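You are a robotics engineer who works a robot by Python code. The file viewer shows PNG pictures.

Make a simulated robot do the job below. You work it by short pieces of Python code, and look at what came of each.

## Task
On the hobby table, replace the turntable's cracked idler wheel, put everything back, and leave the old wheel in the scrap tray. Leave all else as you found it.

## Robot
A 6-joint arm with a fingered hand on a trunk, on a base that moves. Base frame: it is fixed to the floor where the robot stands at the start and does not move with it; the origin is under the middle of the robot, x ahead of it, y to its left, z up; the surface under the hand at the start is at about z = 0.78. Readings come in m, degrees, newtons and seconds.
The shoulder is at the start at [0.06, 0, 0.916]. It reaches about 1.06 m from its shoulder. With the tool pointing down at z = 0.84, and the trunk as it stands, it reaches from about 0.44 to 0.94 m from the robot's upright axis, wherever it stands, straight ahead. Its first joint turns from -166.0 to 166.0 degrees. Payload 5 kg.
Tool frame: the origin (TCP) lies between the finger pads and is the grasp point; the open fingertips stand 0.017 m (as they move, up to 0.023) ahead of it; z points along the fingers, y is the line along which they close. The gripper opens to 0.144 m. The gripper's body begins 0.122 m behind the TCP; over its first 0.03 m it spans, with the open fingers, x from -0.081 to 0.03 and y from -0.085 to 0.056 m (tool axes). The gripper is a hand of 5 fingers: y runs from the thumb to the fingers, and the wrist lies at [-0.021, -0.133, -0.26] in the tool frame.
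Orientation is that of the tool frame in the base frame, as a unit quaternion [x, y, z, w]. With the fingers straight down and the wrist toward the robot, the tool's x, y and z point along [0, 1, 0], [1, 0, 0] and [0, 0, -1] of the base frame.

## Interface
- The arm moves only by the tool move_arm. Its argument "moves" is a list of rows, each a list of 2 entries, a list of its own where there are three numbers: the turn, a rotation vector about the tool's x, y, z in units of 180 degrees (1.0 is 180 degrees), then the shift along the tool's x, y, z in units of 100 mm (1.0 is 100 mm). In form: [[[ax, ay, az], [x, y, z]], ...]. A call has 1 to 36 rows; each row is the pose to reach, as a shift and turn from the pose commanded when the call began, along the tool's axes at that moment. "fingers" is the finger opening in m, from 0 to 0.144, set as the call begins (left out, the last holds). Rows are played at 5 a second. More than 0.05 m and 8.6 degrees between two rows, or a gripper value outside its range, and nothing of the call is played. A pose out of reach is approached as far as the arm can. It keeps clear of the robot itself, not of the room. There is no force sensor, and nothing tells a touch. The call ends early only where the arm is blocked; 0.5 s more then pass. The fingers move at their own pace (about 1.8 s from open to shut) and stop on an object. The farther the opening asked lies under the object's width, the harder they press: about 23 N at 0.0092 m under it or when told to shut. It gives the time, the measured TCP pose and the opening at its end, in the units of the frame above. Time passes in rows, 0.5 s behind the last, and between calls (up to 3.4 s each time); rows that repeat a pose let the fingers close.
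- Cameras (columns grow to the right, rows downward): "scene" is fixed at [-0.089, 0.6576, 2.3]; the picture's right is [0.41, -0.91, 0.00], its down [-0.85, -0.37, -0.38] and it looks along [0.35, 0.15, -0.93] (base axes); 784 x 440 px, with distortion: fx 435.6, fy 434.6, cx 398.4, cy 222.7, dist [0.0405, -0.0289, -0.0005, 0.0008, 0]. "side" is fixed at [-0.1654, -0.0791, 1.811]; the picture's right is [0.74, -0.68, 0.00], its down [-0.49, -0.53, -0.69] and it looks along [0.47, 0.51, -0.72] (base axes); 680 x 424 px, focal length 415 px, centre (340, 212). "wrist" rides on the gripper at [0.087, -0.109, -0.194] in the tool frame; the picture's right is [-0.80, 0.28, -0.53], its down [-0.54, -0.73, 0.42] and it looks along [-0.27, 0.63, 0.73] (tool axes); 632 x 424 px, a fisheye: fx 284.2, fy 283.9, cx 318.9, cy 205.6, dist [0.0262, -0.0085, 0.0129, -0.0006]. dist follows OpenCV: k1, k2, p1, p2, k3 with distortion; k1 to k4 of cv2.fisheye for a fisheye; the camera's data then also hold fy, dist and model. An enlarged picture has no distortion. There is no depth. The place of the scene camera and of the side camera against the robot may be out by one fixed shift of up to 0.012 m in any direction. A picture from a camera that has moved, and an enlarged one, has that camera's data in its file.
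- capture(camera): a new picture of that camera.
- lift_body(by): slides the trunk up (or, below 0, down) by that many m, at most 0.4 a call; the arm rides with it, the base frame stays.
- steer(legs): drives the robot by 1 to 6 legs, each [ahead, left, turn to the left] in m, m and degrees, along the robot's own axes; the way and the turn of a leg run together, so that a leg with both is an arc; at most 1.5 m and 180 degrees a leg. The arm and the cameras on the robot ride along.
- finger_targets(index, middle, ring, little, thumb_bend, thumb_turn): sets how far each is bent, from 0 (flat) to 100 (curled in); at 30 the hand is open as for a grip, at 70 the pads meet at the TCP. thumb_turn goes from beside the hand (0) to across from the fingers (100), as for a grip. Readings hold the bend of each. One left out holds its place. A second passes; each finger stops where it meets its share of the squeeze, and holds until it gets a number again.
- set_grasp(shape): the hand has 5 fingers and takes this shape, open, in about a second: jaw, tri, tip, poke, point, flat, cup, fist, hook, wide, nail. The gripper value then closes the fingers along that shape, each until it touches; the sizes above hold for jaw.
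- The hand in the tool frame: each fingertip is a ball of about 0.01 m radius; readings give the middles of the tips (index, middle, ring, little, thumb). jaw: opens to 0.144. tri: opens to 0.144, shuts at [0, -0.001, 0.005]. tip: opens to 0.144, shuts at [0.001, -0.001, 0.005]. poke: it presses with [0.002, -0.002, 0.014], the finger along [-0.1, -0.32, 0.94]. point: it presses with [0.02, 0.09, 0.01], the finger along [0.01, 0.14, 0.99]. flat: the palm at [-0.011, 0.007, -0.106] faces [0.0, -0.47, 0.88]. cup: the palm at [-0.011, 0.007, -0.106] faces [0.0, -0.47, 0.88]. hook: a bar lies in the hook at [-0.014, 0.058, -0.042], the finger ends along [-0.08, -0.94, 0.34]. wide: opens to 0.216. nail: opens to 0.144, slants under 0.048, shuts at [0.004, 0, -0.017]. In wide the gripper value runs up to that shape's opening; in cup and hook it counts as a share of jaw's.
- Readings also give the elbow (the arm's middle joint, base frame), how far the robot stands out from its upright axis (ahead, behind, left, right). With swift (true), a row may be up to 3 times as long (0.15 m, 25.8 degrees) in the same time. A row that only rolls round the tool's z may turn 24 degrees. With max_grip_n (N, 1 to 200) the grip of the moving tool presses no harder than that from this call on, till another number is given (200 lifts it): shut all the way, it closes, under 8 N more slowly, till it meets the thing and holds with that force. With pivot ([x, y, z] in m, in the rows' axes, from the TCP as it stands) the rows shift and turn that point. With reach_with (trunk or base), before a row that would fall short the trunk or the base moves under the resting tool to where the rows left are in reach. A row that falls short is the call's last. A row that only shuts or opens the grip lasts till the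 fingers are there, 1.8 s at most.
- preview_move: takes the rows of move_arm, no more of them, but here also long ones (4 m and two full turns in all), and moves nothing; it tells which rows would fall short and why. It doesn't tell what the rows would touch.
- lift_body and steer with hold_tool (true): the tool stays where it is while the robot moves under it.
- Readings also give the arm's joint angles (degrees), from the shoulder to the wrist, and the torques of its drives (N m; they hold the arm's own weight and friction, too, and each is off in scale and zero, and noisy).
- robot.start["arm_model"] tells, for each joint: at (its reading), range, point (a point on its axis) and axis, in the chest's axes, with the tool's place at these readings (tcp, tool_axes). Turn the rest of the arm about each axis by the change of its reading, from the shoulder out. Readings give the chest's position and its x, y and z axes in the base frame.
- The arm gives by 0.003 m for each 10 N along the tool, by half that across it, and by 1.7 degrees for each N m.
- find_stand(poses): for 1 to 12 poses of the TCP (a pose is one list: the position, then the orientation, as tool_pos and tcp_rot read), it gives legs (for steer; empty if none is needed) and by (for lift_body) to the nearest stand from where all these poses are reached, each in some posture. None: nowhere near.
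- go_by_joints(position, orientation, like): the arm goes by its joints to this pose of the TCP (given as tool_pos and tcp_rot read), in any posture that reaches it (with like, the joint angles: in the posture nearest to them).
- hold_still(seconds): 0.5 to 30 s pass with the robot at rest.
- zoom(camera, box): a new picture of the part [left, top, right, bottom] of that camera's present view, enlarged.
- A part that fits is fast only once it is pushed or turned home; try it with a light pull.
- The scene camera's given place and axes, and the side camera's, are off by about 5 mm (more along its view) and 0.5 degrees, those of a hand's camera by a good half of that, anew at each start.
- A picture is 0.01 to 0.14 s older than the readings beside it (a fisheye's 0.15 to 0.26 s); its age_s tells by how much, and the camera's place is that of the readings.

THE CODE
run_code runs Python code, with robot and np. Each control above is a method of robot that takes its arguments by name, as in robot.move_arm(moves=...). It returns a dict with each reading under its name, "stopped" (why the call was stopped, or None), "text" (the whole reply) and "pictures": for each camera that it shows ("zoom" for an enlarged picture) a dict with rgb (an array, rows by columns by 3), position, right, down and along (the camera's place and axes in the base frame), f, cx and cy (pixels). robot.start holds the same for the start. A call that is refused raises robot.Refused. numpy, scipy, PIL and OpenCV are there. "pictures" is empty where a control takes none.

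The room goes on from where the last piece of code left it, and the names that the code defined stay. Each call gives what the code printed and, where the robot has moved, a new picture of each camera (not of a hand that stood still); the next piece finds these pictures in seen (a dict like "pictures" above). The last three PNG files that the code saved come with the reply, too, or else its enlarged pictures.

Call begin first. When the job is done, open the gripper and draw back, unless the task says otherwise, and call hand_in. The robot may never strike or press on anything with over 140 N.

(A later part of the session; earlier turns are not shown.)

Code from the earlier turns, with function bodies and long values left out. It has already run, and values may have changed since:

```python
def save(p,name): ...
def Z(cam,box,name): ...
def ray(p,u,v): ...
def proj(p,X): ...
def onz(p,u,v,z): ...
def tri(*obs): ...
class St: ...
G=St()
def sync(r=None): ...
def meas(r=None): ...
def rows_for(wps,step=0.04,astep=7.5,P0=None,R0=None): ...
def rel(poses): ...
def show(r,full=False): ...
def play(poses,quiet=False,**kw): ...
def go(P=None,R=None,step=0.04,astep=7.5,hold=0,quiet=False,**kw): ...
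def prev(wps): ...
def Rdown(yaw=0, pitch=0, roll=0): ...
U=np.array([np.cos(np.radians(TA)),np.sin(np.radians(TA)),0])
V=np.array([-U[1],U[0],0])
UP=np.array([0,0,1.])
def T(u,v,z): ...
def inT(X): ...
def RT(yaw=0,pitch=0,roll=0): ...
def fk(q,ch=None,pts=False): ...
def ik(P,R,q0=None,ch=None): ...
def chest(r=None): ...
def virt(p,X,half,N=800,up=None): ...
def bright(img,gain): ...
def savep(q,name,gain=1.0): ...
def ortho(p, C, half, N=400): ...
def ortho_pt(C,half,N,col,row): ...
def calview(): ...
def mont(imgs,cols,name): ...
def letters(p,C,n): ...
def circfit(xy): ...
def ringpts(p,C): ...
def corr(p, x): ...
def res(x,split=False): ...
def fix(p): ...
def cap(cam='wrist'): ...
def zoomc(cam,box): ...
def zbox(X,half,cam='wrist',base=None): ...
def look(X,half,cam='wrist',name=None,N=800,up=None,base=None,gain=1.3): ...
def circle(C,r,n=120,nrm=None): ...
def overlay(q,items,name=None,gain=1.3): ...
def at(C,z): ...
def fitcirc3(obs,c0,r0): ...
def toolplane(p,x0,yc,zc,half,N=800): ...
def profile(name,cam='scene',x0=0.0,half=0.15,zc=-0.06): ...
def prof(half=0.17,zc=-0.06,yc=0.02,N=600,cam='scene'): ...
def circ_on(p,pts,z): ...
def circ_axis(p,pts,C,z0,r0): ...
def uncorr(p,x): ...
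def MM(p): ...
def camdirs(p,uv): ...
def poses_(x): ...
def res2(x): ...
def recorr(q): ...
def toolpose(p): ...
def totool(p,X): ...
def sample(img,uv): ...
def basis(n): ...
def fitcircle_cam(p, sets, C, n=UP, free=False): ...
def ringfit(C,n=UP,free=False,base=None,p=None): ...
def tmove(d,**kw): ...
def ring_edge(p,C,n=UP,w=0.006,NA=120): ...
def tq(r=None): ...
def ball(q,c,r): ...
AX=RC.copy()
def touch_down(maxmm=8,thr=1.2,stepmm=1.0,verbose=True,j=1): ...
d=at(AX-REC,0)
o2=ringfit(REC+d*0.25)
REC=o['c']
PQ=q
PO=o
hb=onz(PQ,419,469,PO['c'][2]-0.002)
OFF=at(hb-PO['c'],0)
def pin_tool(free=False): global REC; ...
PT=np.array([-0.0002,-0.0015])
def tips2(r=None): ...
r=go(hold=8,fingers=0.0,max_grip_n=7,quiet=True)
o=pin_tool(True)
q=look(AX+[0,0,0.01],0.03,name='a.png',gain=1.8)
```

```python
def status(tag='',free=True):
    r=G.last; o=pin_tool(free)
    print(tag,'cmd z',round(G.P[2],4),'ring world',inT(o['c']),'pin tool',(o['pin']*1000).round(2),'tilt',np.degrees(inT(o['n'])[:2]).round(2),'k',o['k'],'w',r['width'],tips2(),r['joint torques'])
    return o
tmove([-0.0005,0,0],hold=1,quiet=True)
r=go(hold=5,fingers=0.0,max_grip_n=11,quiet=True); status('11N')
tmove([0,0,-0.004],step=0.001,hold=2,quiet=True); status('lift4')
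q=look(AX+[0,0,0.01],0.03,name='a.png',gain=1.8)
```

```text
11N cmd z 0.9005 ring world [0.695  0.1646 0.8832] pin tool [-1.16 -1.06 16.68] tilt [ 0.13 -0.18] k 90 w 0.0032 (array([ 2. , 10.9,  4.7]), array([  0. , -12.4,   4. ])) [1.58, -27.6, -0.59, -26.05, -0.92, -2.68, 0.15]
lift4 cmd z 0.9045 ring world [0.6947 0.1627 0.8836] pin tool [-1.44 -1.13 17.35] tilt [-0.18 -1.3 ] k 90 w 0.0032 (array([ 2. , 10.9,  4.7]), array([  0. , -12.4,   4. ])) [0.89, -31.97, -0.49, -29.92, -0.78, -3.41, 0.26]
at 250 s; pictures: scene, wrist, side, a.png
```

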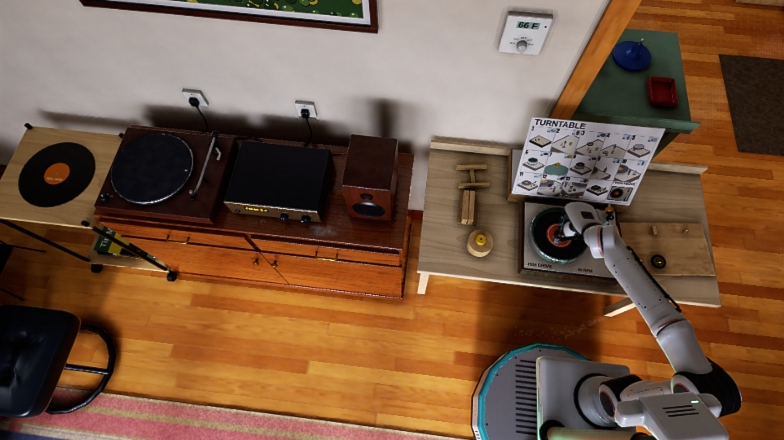

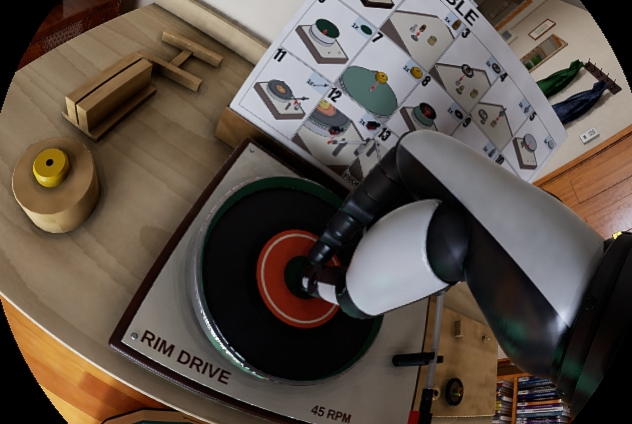

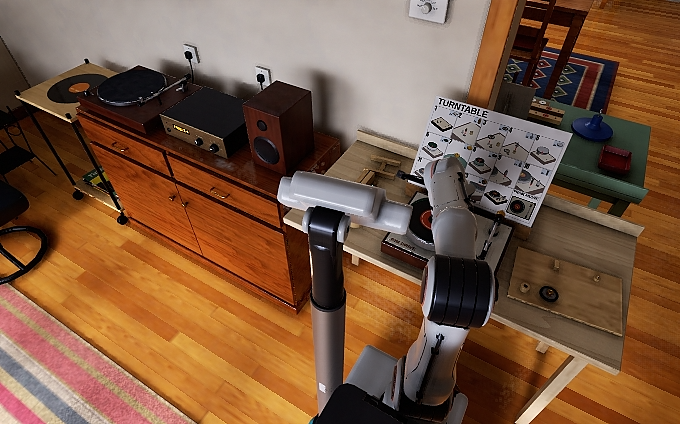

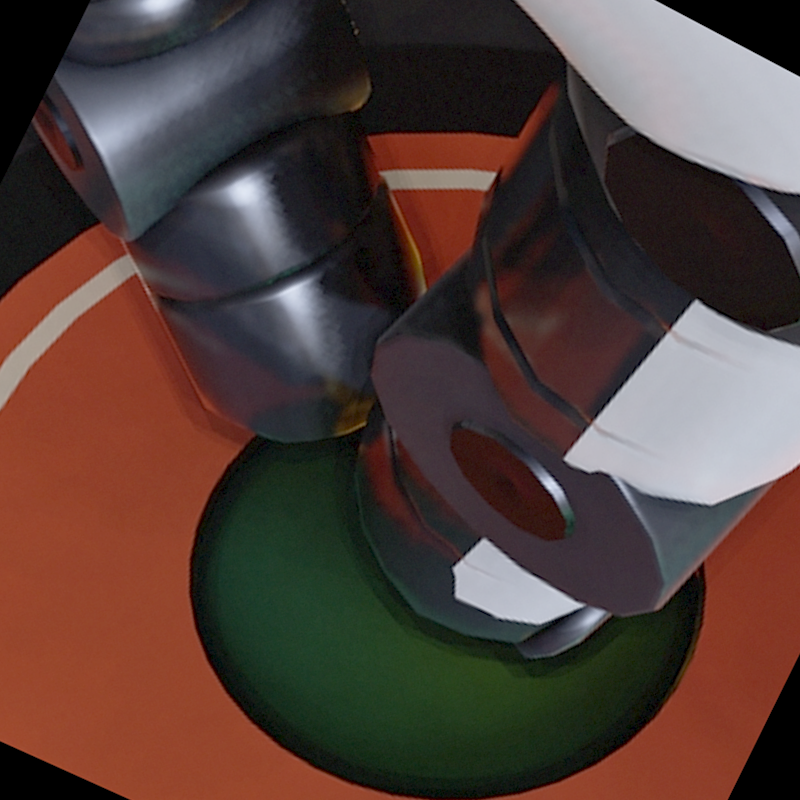

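```python
tmove([0,0,-0.001],hold=2,quiet=True); status('lift5')
tmove([0,0,-0.001],hold=2,quiet=True); status('lift6')
q=look(AX+[0,0,0.01],0.03,name='a.png',gain=1.8)
```

```text
lift5 cmd z 0.9055 ring world [0.6948 0.1631 0.8854] pin tool [-1.85 -1.54 17.36] tilt [ 1.11 -1.41] k 89 w 0.0032 (array([ 2. , 10.9,  4.7]), array([  0. , -12.4,   4. ])) [0.85, -32.1, -0.54, -30.19, -0.84, -3.59, 0.29]
lift6 cmd z 0.9065 ring world [0.6961 0.1617 0.8857] pin tool [-2.03 -1.41 17.67] tilt [ 1.05 -1.37] k 89 w 0.0032 (array([ 2. , 10.9,  4.7]), array([  0. , -12.4,   4. ])) [0.77, -31.61, -0.62, -29.92, -0.88, -3.57, 0.3]
at 251 s; pictures: scene, wrist, side, a.png
```

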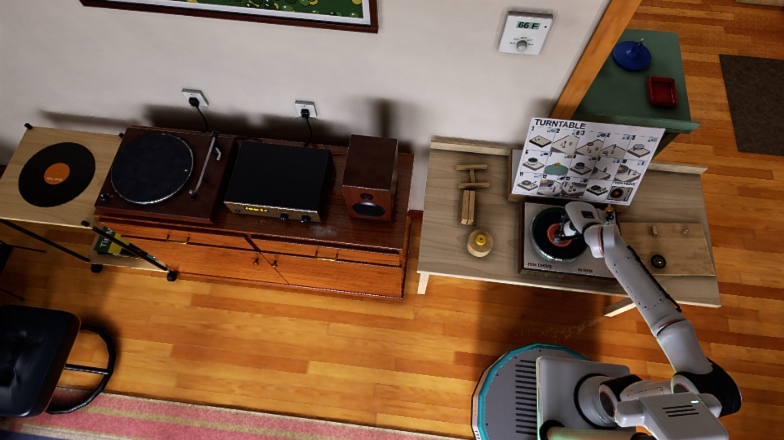

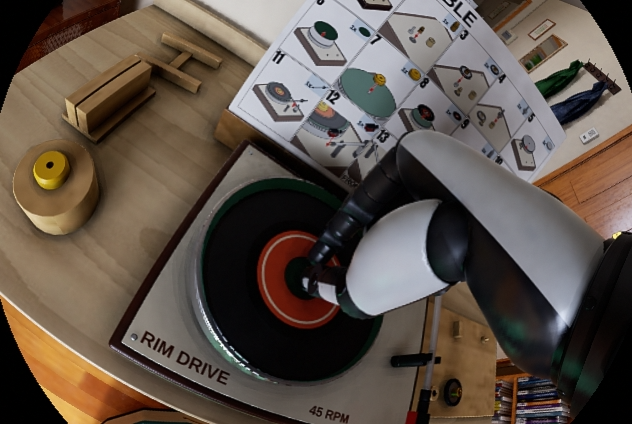

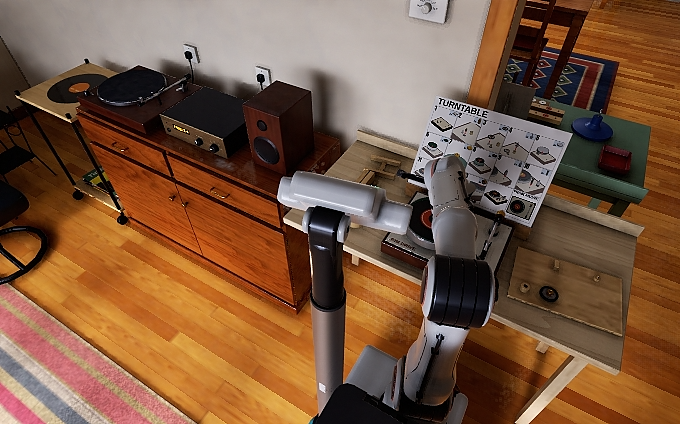

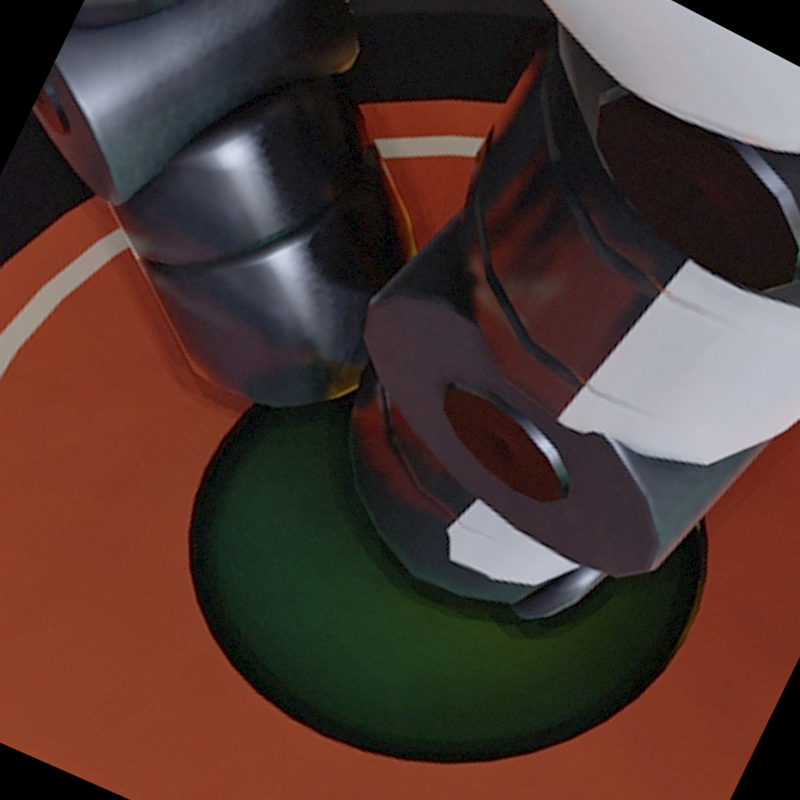

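```python
for i in range(3):
    G.last=robot.hold_still(seconds=5); status('hold%d'%i)
q=look(AX+[0,0,0.01],0.03,name='a.png',gain=1.8)
```

```text
hold0 cmd z 0.9065 ring world [0.6952 0.1614 0.8852] pin tool [-4.13 -1.87 24.98] tilt [ 1.   -3.17] k 90 w 0.0 (array([2.9, 3.8, 3.6]), array([ 0.7, -7.3,  4.4])) [3.72, -23.57, -0.32, -22.37, -1.4, -2.11, 0.05]
hold1 cmd z 0.9065 ring world [0.6951 0.1614 0.8852] pin tool [-4.04 -2.03 25.2 ] tilt [ 1.06 -3.17] k 90 w 0.0 (array([2.9, 3.8, 3.6]), array([ 0.9, -8.2,  3.2])) [3.73, -23.61, -0.37, -22.33, -1.32, -2.12, 0.06]
hold2 cmd z 0.9065 ring world [0.6951 0.1614 0.8852] pin tool [-4.03 -2.03 25.19] tilt [ 1.05 -3.2 ] k 90 w 0.0 (array([2.9, 3.8, 3.6]), array([ 0.9, -8.2,  3.2])) [3.55, -23.71, -0.47, -22.36, -1.29, -2.1, 0.08]
at 266 s; pictures: scene, wrist, side, a.png
```

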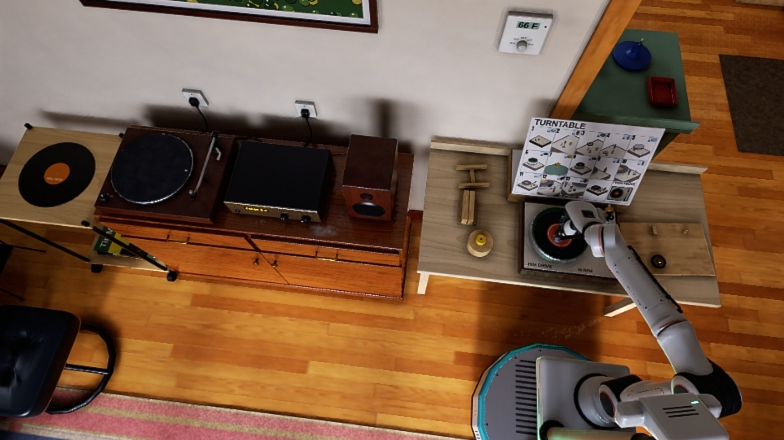

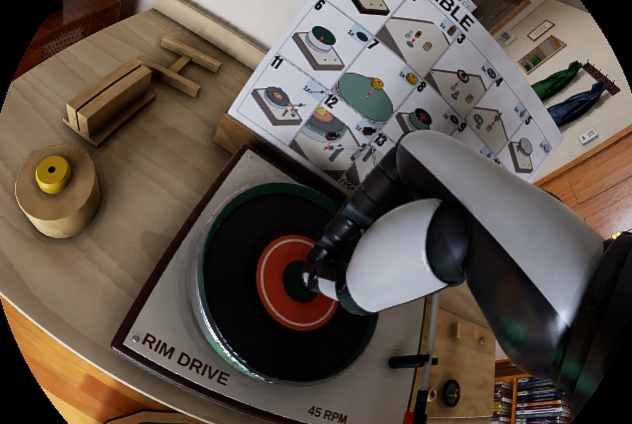

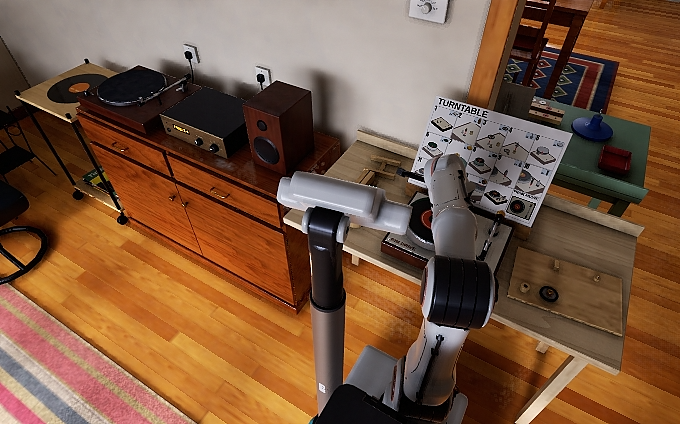

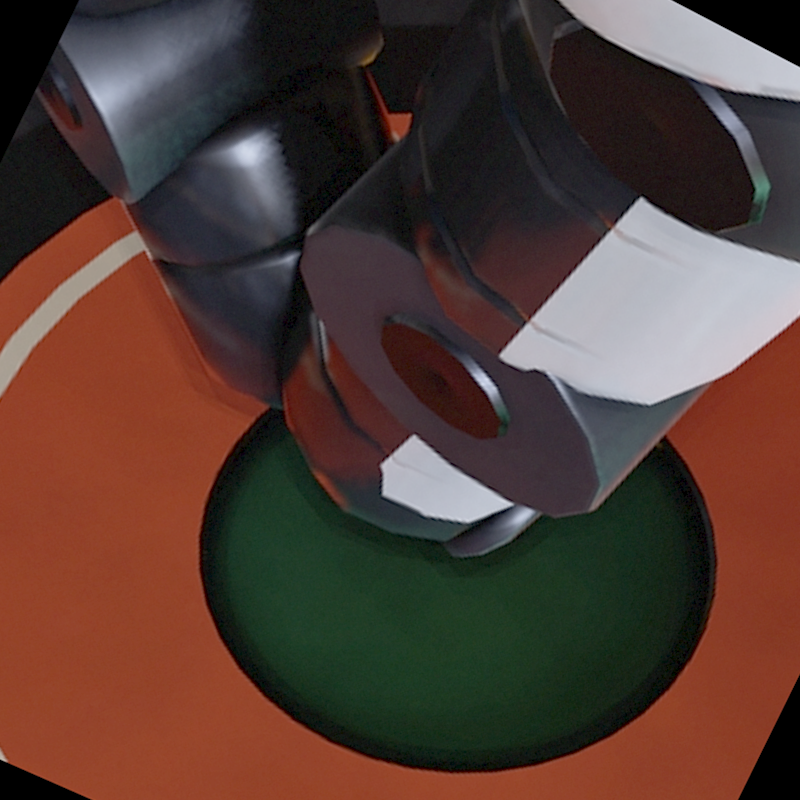

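```python
go(hold=5,fingers=0.02,max_grip_n=200,quiet=True)
go(at(G.P,0.94),step=0.012,hold=2,quiet=True); status('released')
play(rows_for([(T(0.69,0.15,1.15),RT(0,0,0)),(T(0.68,0.2,1.17),RT(0,0,65))]),quiet=True); go(hold=2,quiet=True)
ims=[]
def tp(): return (np.array(G.last['fingertips'])*1000).round(0).tolist()
for sh,ws in [('cup',[None,0.12,0.10,0.08]),('hook',[None]),('flat',[None])]:
    r=robot.set_grasp(shape=sh); G.last=r
    for w_ in ws:
        if w_ is None: G.last=robot.hold_still(seconds=1)
        else: go(hold=5,fingers=w_,quiet=True)
        print(sh,w_,G.last['width'],G.last['bend'],tp()); ims.append(prof())
mont(ims,3,'a.png')
```

```text
released cmd z 0.94 ring world [0.6947 0.1623 0.884 ] pin tool [-0.71 -0.97 56.49] tilt [ 0.19 -0.08] k 100 w 0.0191 (array([ 1.1, 20.4,  6. ]), array([ -0.5, -22. ,   3.8])) [0.65, -25.91, -0.39, -25.08, -0.64, -2.42, 0.2]
cup None 0.06 [0.0, 0.0, 0.0, 0.0, 76.0, 25.0] [[26.0, 141.0, -40.0], [-13.0, 156.0, -34.0], [-53.0, 143.0, -40.0], [-92.0, 109.0, -57.0], [76.0, 57.0, -49.0]]
cup 0.12 0.0527 [1.0, 1.0, 1.0, 1.0, 77.0, 25.0] [[27.0, 134.0, -32.0], [-14.0, 149.0, -25.0], [-53.0, 136.0, -31.0], [-90.0, 104.0, -48.0], [75.0, 57.0, -49.0]]
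cup 0.1 0.0427 [5.0, 4.0, 5.0, 10.0, 34.0, 25.0] [[26.0, 129.0, -27.0], [-13.0, 143.0, -19.0], [-51.0, 130.0, -25.0], [-87.0, 95.0, -40.0], [77.0, 57.0, -50.0]]
cup 0.08 0.0348 [9.0, 7.0, 9.0, 10.0, 78.0, 25.0] [[25.0, 123.0, -21.0], [-13.0, 136.0, -14.0], [-51.0, 123.0, -20.0], [-88.0, 96.0, -41.0], [76.0, 58.0, -49.0]]
hook None 0.0401 [59.0, 52.0, 58.0, 68.0, 77.0, 14.0] [[12.0, 47.0, -23.0], [-14.0, 53.0, -14.0], [-40.0, 43.0, -22.0], [-66.0, 30.0, -42.0], [70.0, 68.0, -59.0]]
flat None 0.0002 [0.0, 0.0, 0.0, 0.0, 70.0, 0.0] [[17.0, 138.0, -35.0], [-14.0, 150.0, -28.0], [-46.0, 139.0, -35.0], [-78.0, 106.0, -52.0], [58.0, 80.0, -67.0]]
at 286 s; pictures: scene, wrist, side, a.png
```

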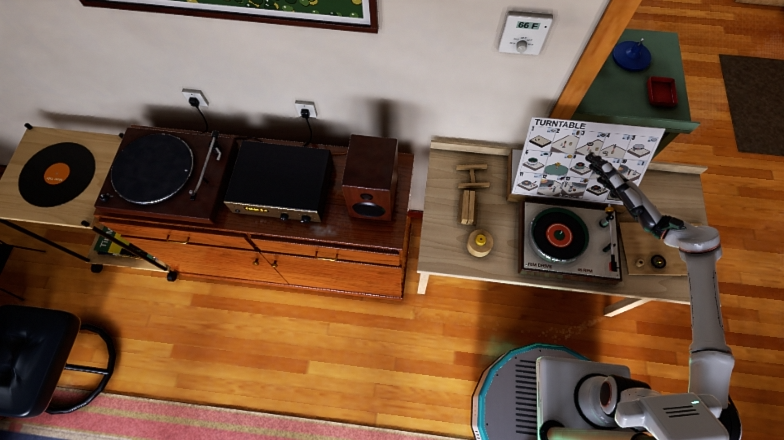

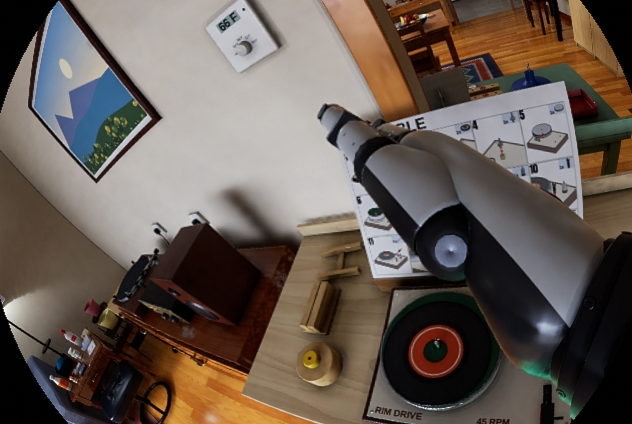

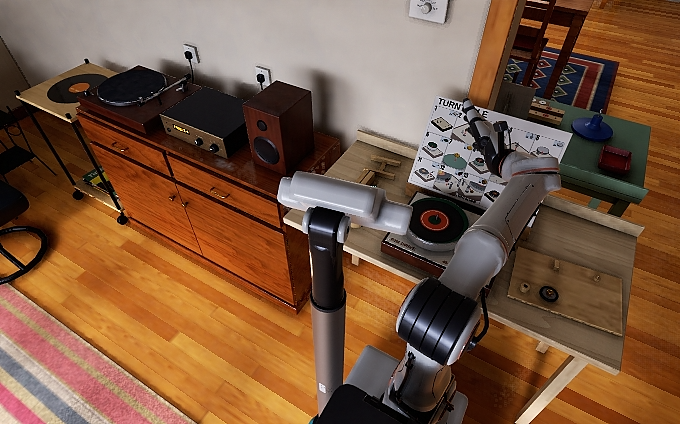

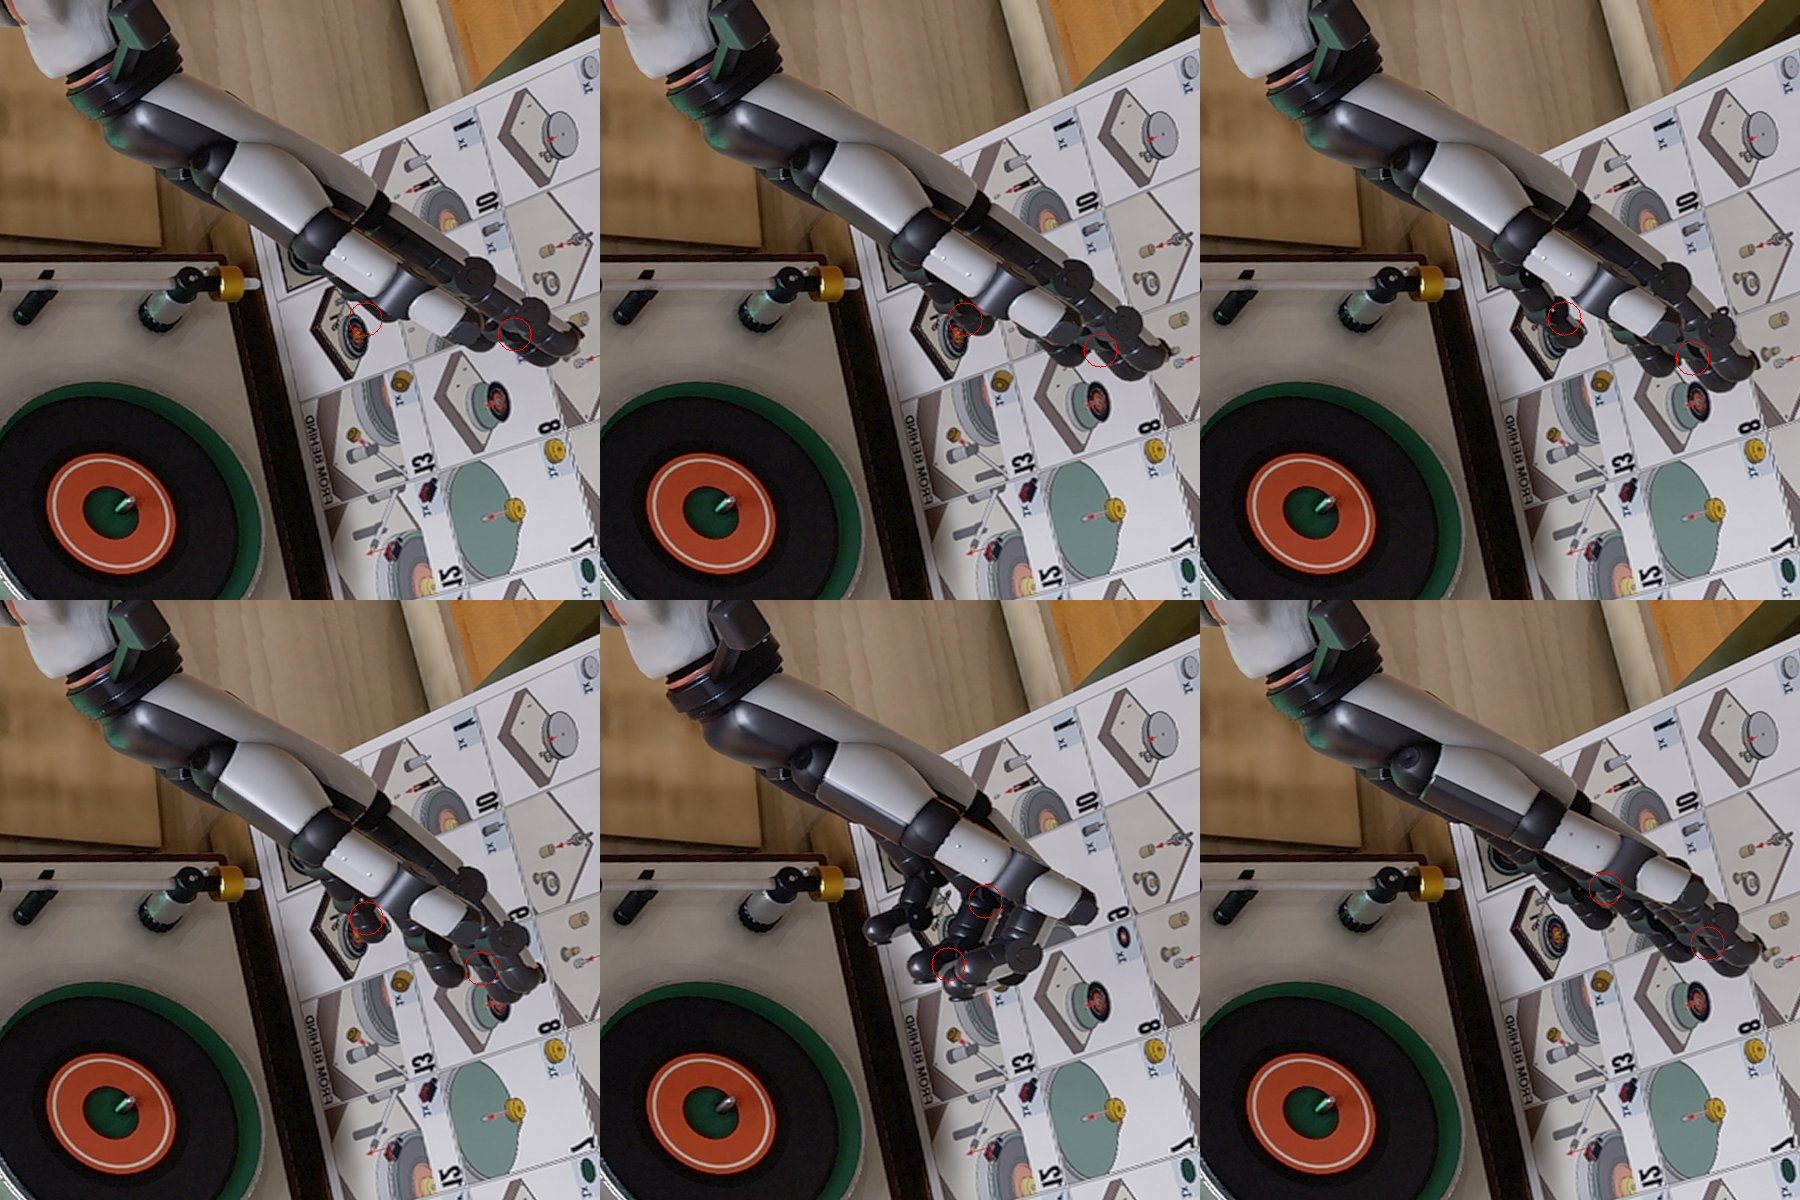

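```python
r=robot.set_grasp(shape='nail'); G.last=r
play(rows_for([(T(0.69,0.15,1.15),RT(0,0,0)),(at(AX,0.93)-U*0.001-V*0.002,RT())]),fingers=0.017,quiet=True); go(hold=3,quiet=True)
REC=T(0.6947,0.1623,0.8835)
o=ringfit(REC); REC=o['c']; PO=o; PQ=look(AX+[0,0,0.008],0.03,name='a.png',gain=1.6); print(tips2(),inT(REC))
```

```text
(array([  4.2,  18.5, -15.9]), array([  3.1, -19.5, -18.1])) [0.6966 0.163  0.8835]
at 292 s; pictures: scene, wrist, side, a.png
```

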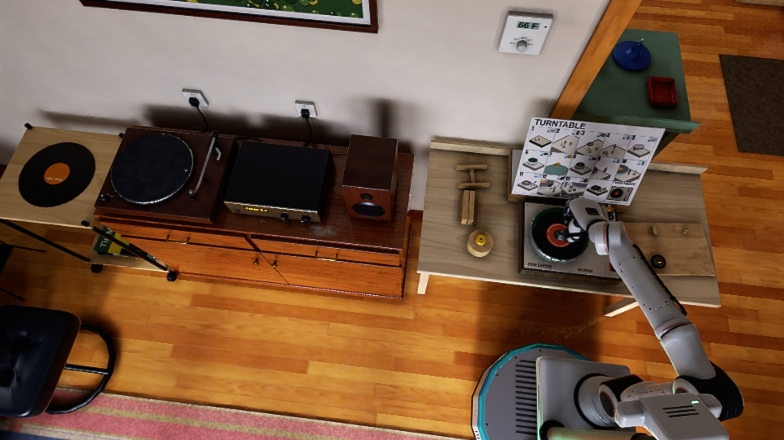

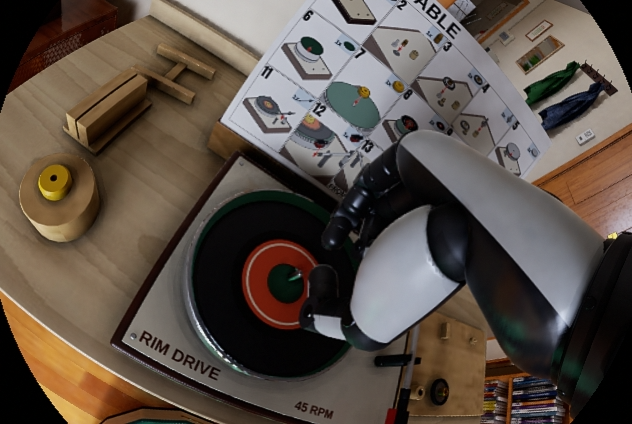

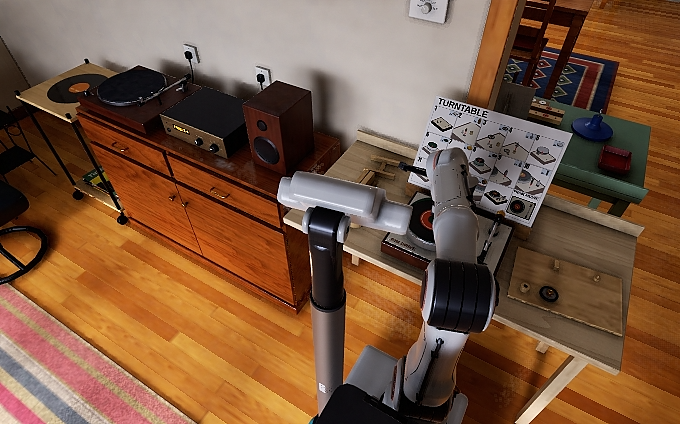

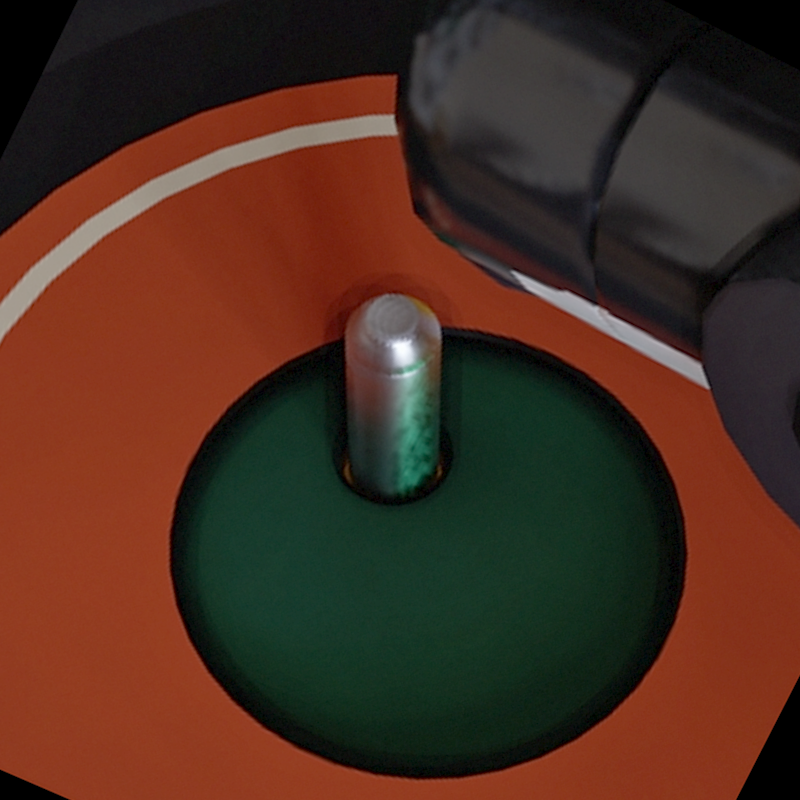

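```python
hb=onz(PQ,394,453,PO['c'][2]-0.002); OFF=at(hb-PO['c'],0); print('pin-ring',inT(OFF)*1000, inT(onz(PQ,394,315,PO['c'][2]+0.018)-hb)*1000)
PT=np.array([0.0031,-0.001])
o=pin_tool()
tmove([*(o['pin'][:2]-PT),o['pin'][2]+0.001],step=0.008,hold=3,quiet=True)
o=pin_tool(); print(o['pin']*1000,tq())
tmove([*(o['pin'][:2]-PT),o['pin'][2]+0.005],hold=3,quiet=True)
status('open')
q=look(AX+[0,0,0.01],0.03,name='a.png',gain=1.8)
r=go(hold=8,fingers=0.0,max_grip_n=12,quiet=True); status('12N')
q=look(AX+[0,0,0.01],0.03,name='b.png',gain=1.8)
```

```text
pin-ring [ 8.6817 -3.7713  0.    ] [-0.0719  0.0249 20.    ]
[ 2.7205 -0.39   -2.1735] (-26.48, -24.4, -2.34)
open cmd z 0.8787 ring world [0.6956 0.1622 0.8841] pin tool [ 3.05 -1.23 -4.67] tilt [-0.   -0.07] k 83 w 0.0178 (array([  4.2,  18.5, -15.9]), array([  3.1, -19.5, -18.1])) [1.4, -26.69, -0.56, -23.94, -0.62, -2.53, 0.16]
12N cmd z 0.8787 ring world [0.6956 0.1623 0.8842] pin tool [ 3.31 -1.25 -5.05] tilt [-0.02 -0.12] k 81 w 0.0022 (array([  6. ,   9.8, -16.1]), array([  2.3, -12.4, -17.7])) [0.38, -27.18, -0.37, -25.14, -0.61, -2.54, 0.24]
at 298 s; pictures: scene, wrist, side, a.png, b.png
```

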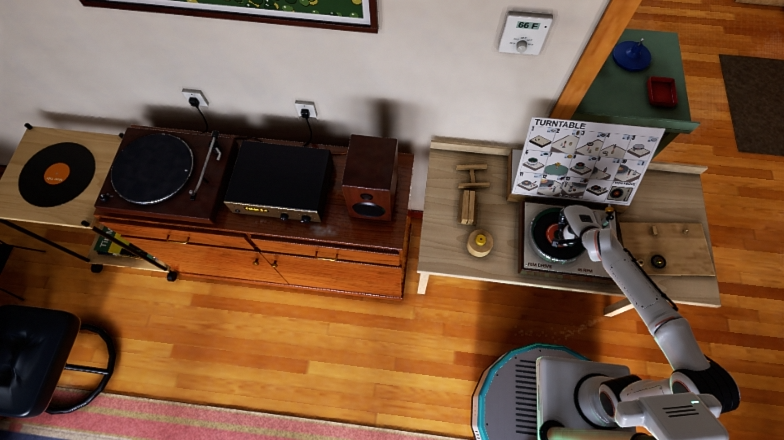

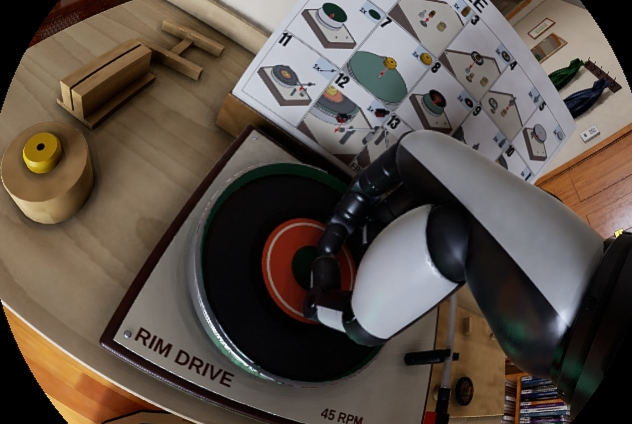

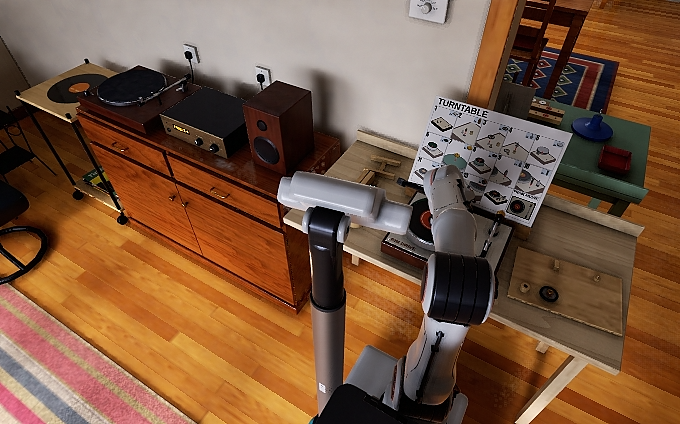

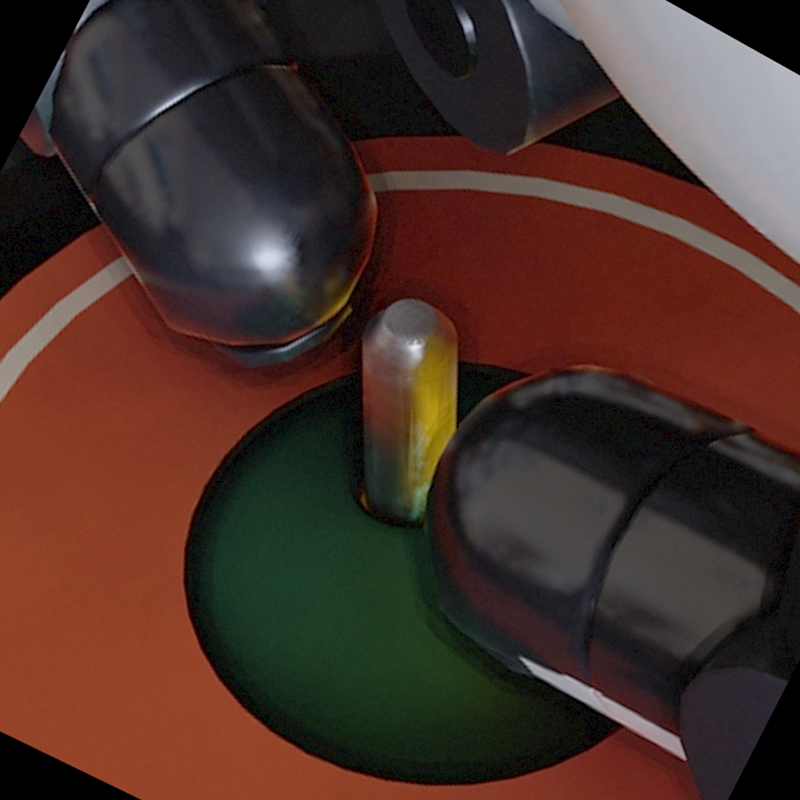

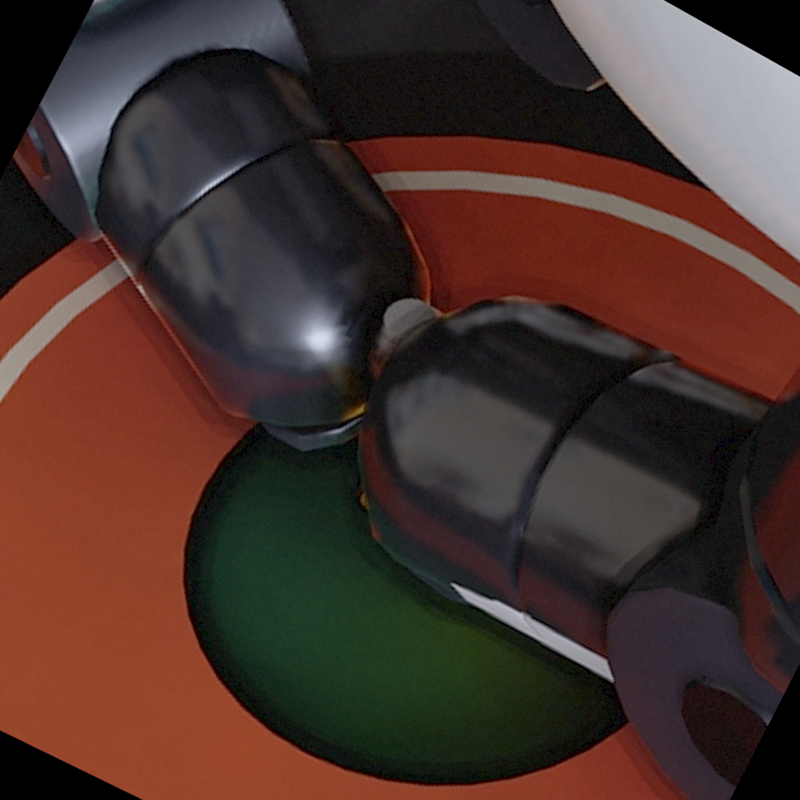

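```python
tmove([0,0,-0.006],step=0.002,hold=0,quiet=True); status('lift6')
for i in range(6):
    G.last=robot.hold_still(seconds=1.5); o=status('hold%d'%i)
    if o['pin'][2]>-0.001: break
q=look(AX+[0,0,0.01],0.03,name='a.png',gain=1.8)
```

```text
lift6 cmd z 0.8847 ring world [0.6951 0.162  0.885 ] pin tool [ 2.72 -1.67 -1.72] tilt [ 0.19 -1.21] k 82 w 0.0 (array([  4.9,  10.3, -15. ]), array([  2.3, -12.4, -17.7])) [1.0, -29.92, -0.23, -27.62, -0.88, -2.72, 0.19]
hold0 cmd z 0.8847 ring world [0.6958 0.1625 0.8832] pin tool [ 2.42 -2.03  1.78] tilt [-0.3  -1.36] k 83 w 0.0001 (array([  4.7,   8.8, -16.2]), array([  2.3, -12.4, -17.7])) [2.4, -25.62, -0.49, -23.05, -0.9, -1.91, 0.1]
at 300 s; pictures: scene, wrist, side, a.png
```

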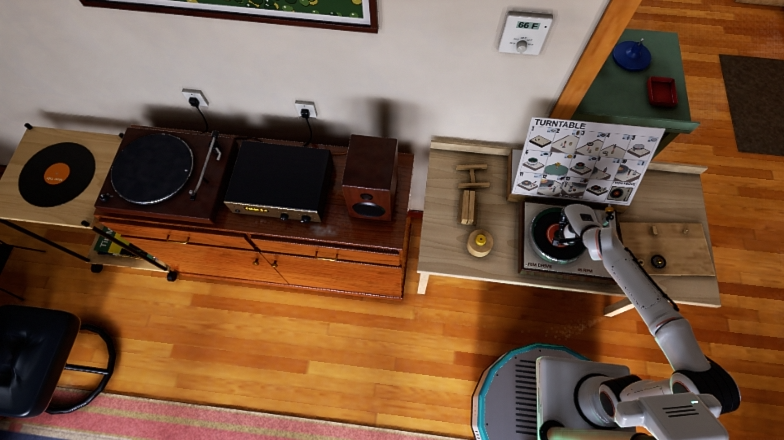

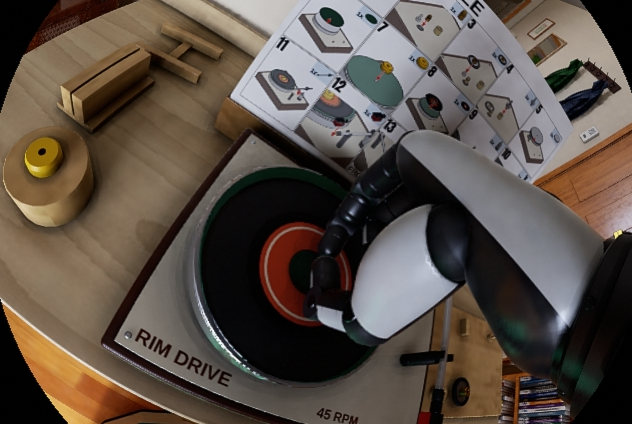

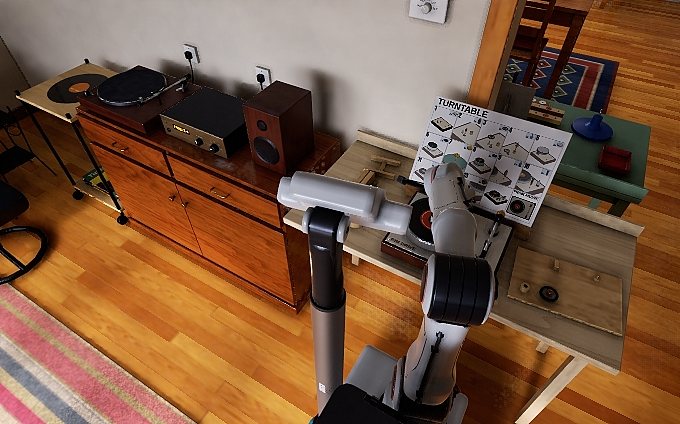

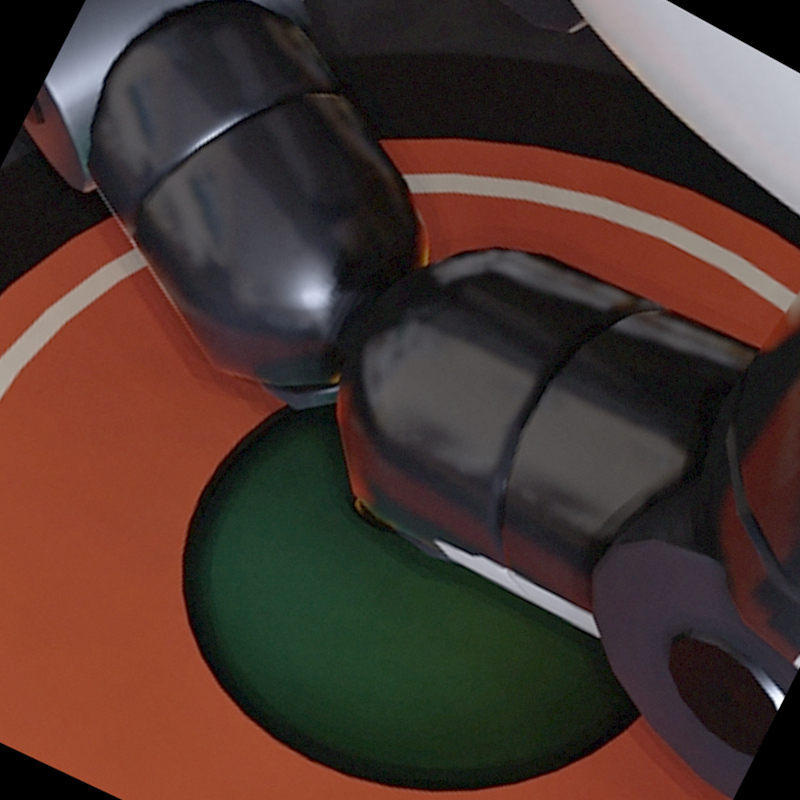

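```python
go(hold=5,fingers=0.02,max_grip_n=200,quiet=True)
go(at(G.P,0.94),step=0.012,hold=2,quiet=True); status('released')
play(rows_for([(T(0.69,0.15,1.15),RT(0,0,0)),(T(0.68,0.2,1.17),RT(0,0,65))]),quiet=True); go(hold=2,quiet=True)
r=robot.set_grasp(shape='wide'); G.last=r
go(hold=8,fingers=0.216,quiet=True); print(tp())
ims=[prof()]
for bt in (0,10,15,20,25):
    G.last=robot.finger_targets(thumb_bend=bt); G.last=robot.hold_still(seconds=0.5)
    print(bt,G.last['shape'],G.last['bend'],tp()); ims.append(prof())
mont(ims,3,'a.png')
```

```text
released cmd z 0.94 ring world [0.6947 0.1631 0.8843] pin tool [ 3.32 -1.5  57.03] tilt [0.15 0.01] k 90 w 0.0205 (array([  4.3,  20.7, -14.9]), array([  2.5, -21.7, -17. ])) [0.67, -24.8, -0.48, -25.18, -0.61, -2.54, 0.15]
[[8.0, 118.0, -24.0], [-16.0, 119.0, -24.0], [-39.0, 118.0, -29.0], [-65.0, 109.0, -52.0], [0.0, -120.0, -23.0]]
0 fingers [14.0, 15.0, 12.0, 0.0, 3.0, 100.0] [[8.0, 118.0, -24.0], [-16.0, 119.0, -24.0], [-39.0, 118.0, -29.0], [-65.0, 109.0, -52.0], [-27.0, -106.0, -13.0]]
10 fingers [14.0, 15.0, 12.0, 0.0, 17.0, 100.0] [[8.0, 118.0, -24.0], [-16.0, 119.0, -24.0], [-39.0, 118.0, -29.0], [-65.0, 109.0, -52.0], [-27.0, -98.0, -8.0]]
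15 fingers [14.0, 15.0, 12.0, 0.0, 27.0, 100.0] [[8.0, 118.0, -24.0], [-16.0, 119.0, -24.0], [-39.0, 118.0, -29.0], [-65.0, 109.0, -52.0], [-26.0, -95.0, -6.0]]
20 fingers [14.0, 15.0, 12.0, 0.0, 26.0, 100.0] [[8.0, 118.0, -24.0], [-16.0, 119.0, -24.0], [-39.0, 118.0, -29.0], [-65.0, 109.0, -52.0], [-26.0, -90.0, -3.0]]
25 fingers [14.0, 15.0, 12.0, 0.0, 23.0, 100.0] [[8.0, 118.0, -24.0], [-16.0, 119.0, -24.0], [-39.0, 118.0, -29.0], [-65.0, 109.0, -52.0], [-25.0, -85.0, -2.0]]
at 318 s; pictures: scene, wrist, side, a.png
```

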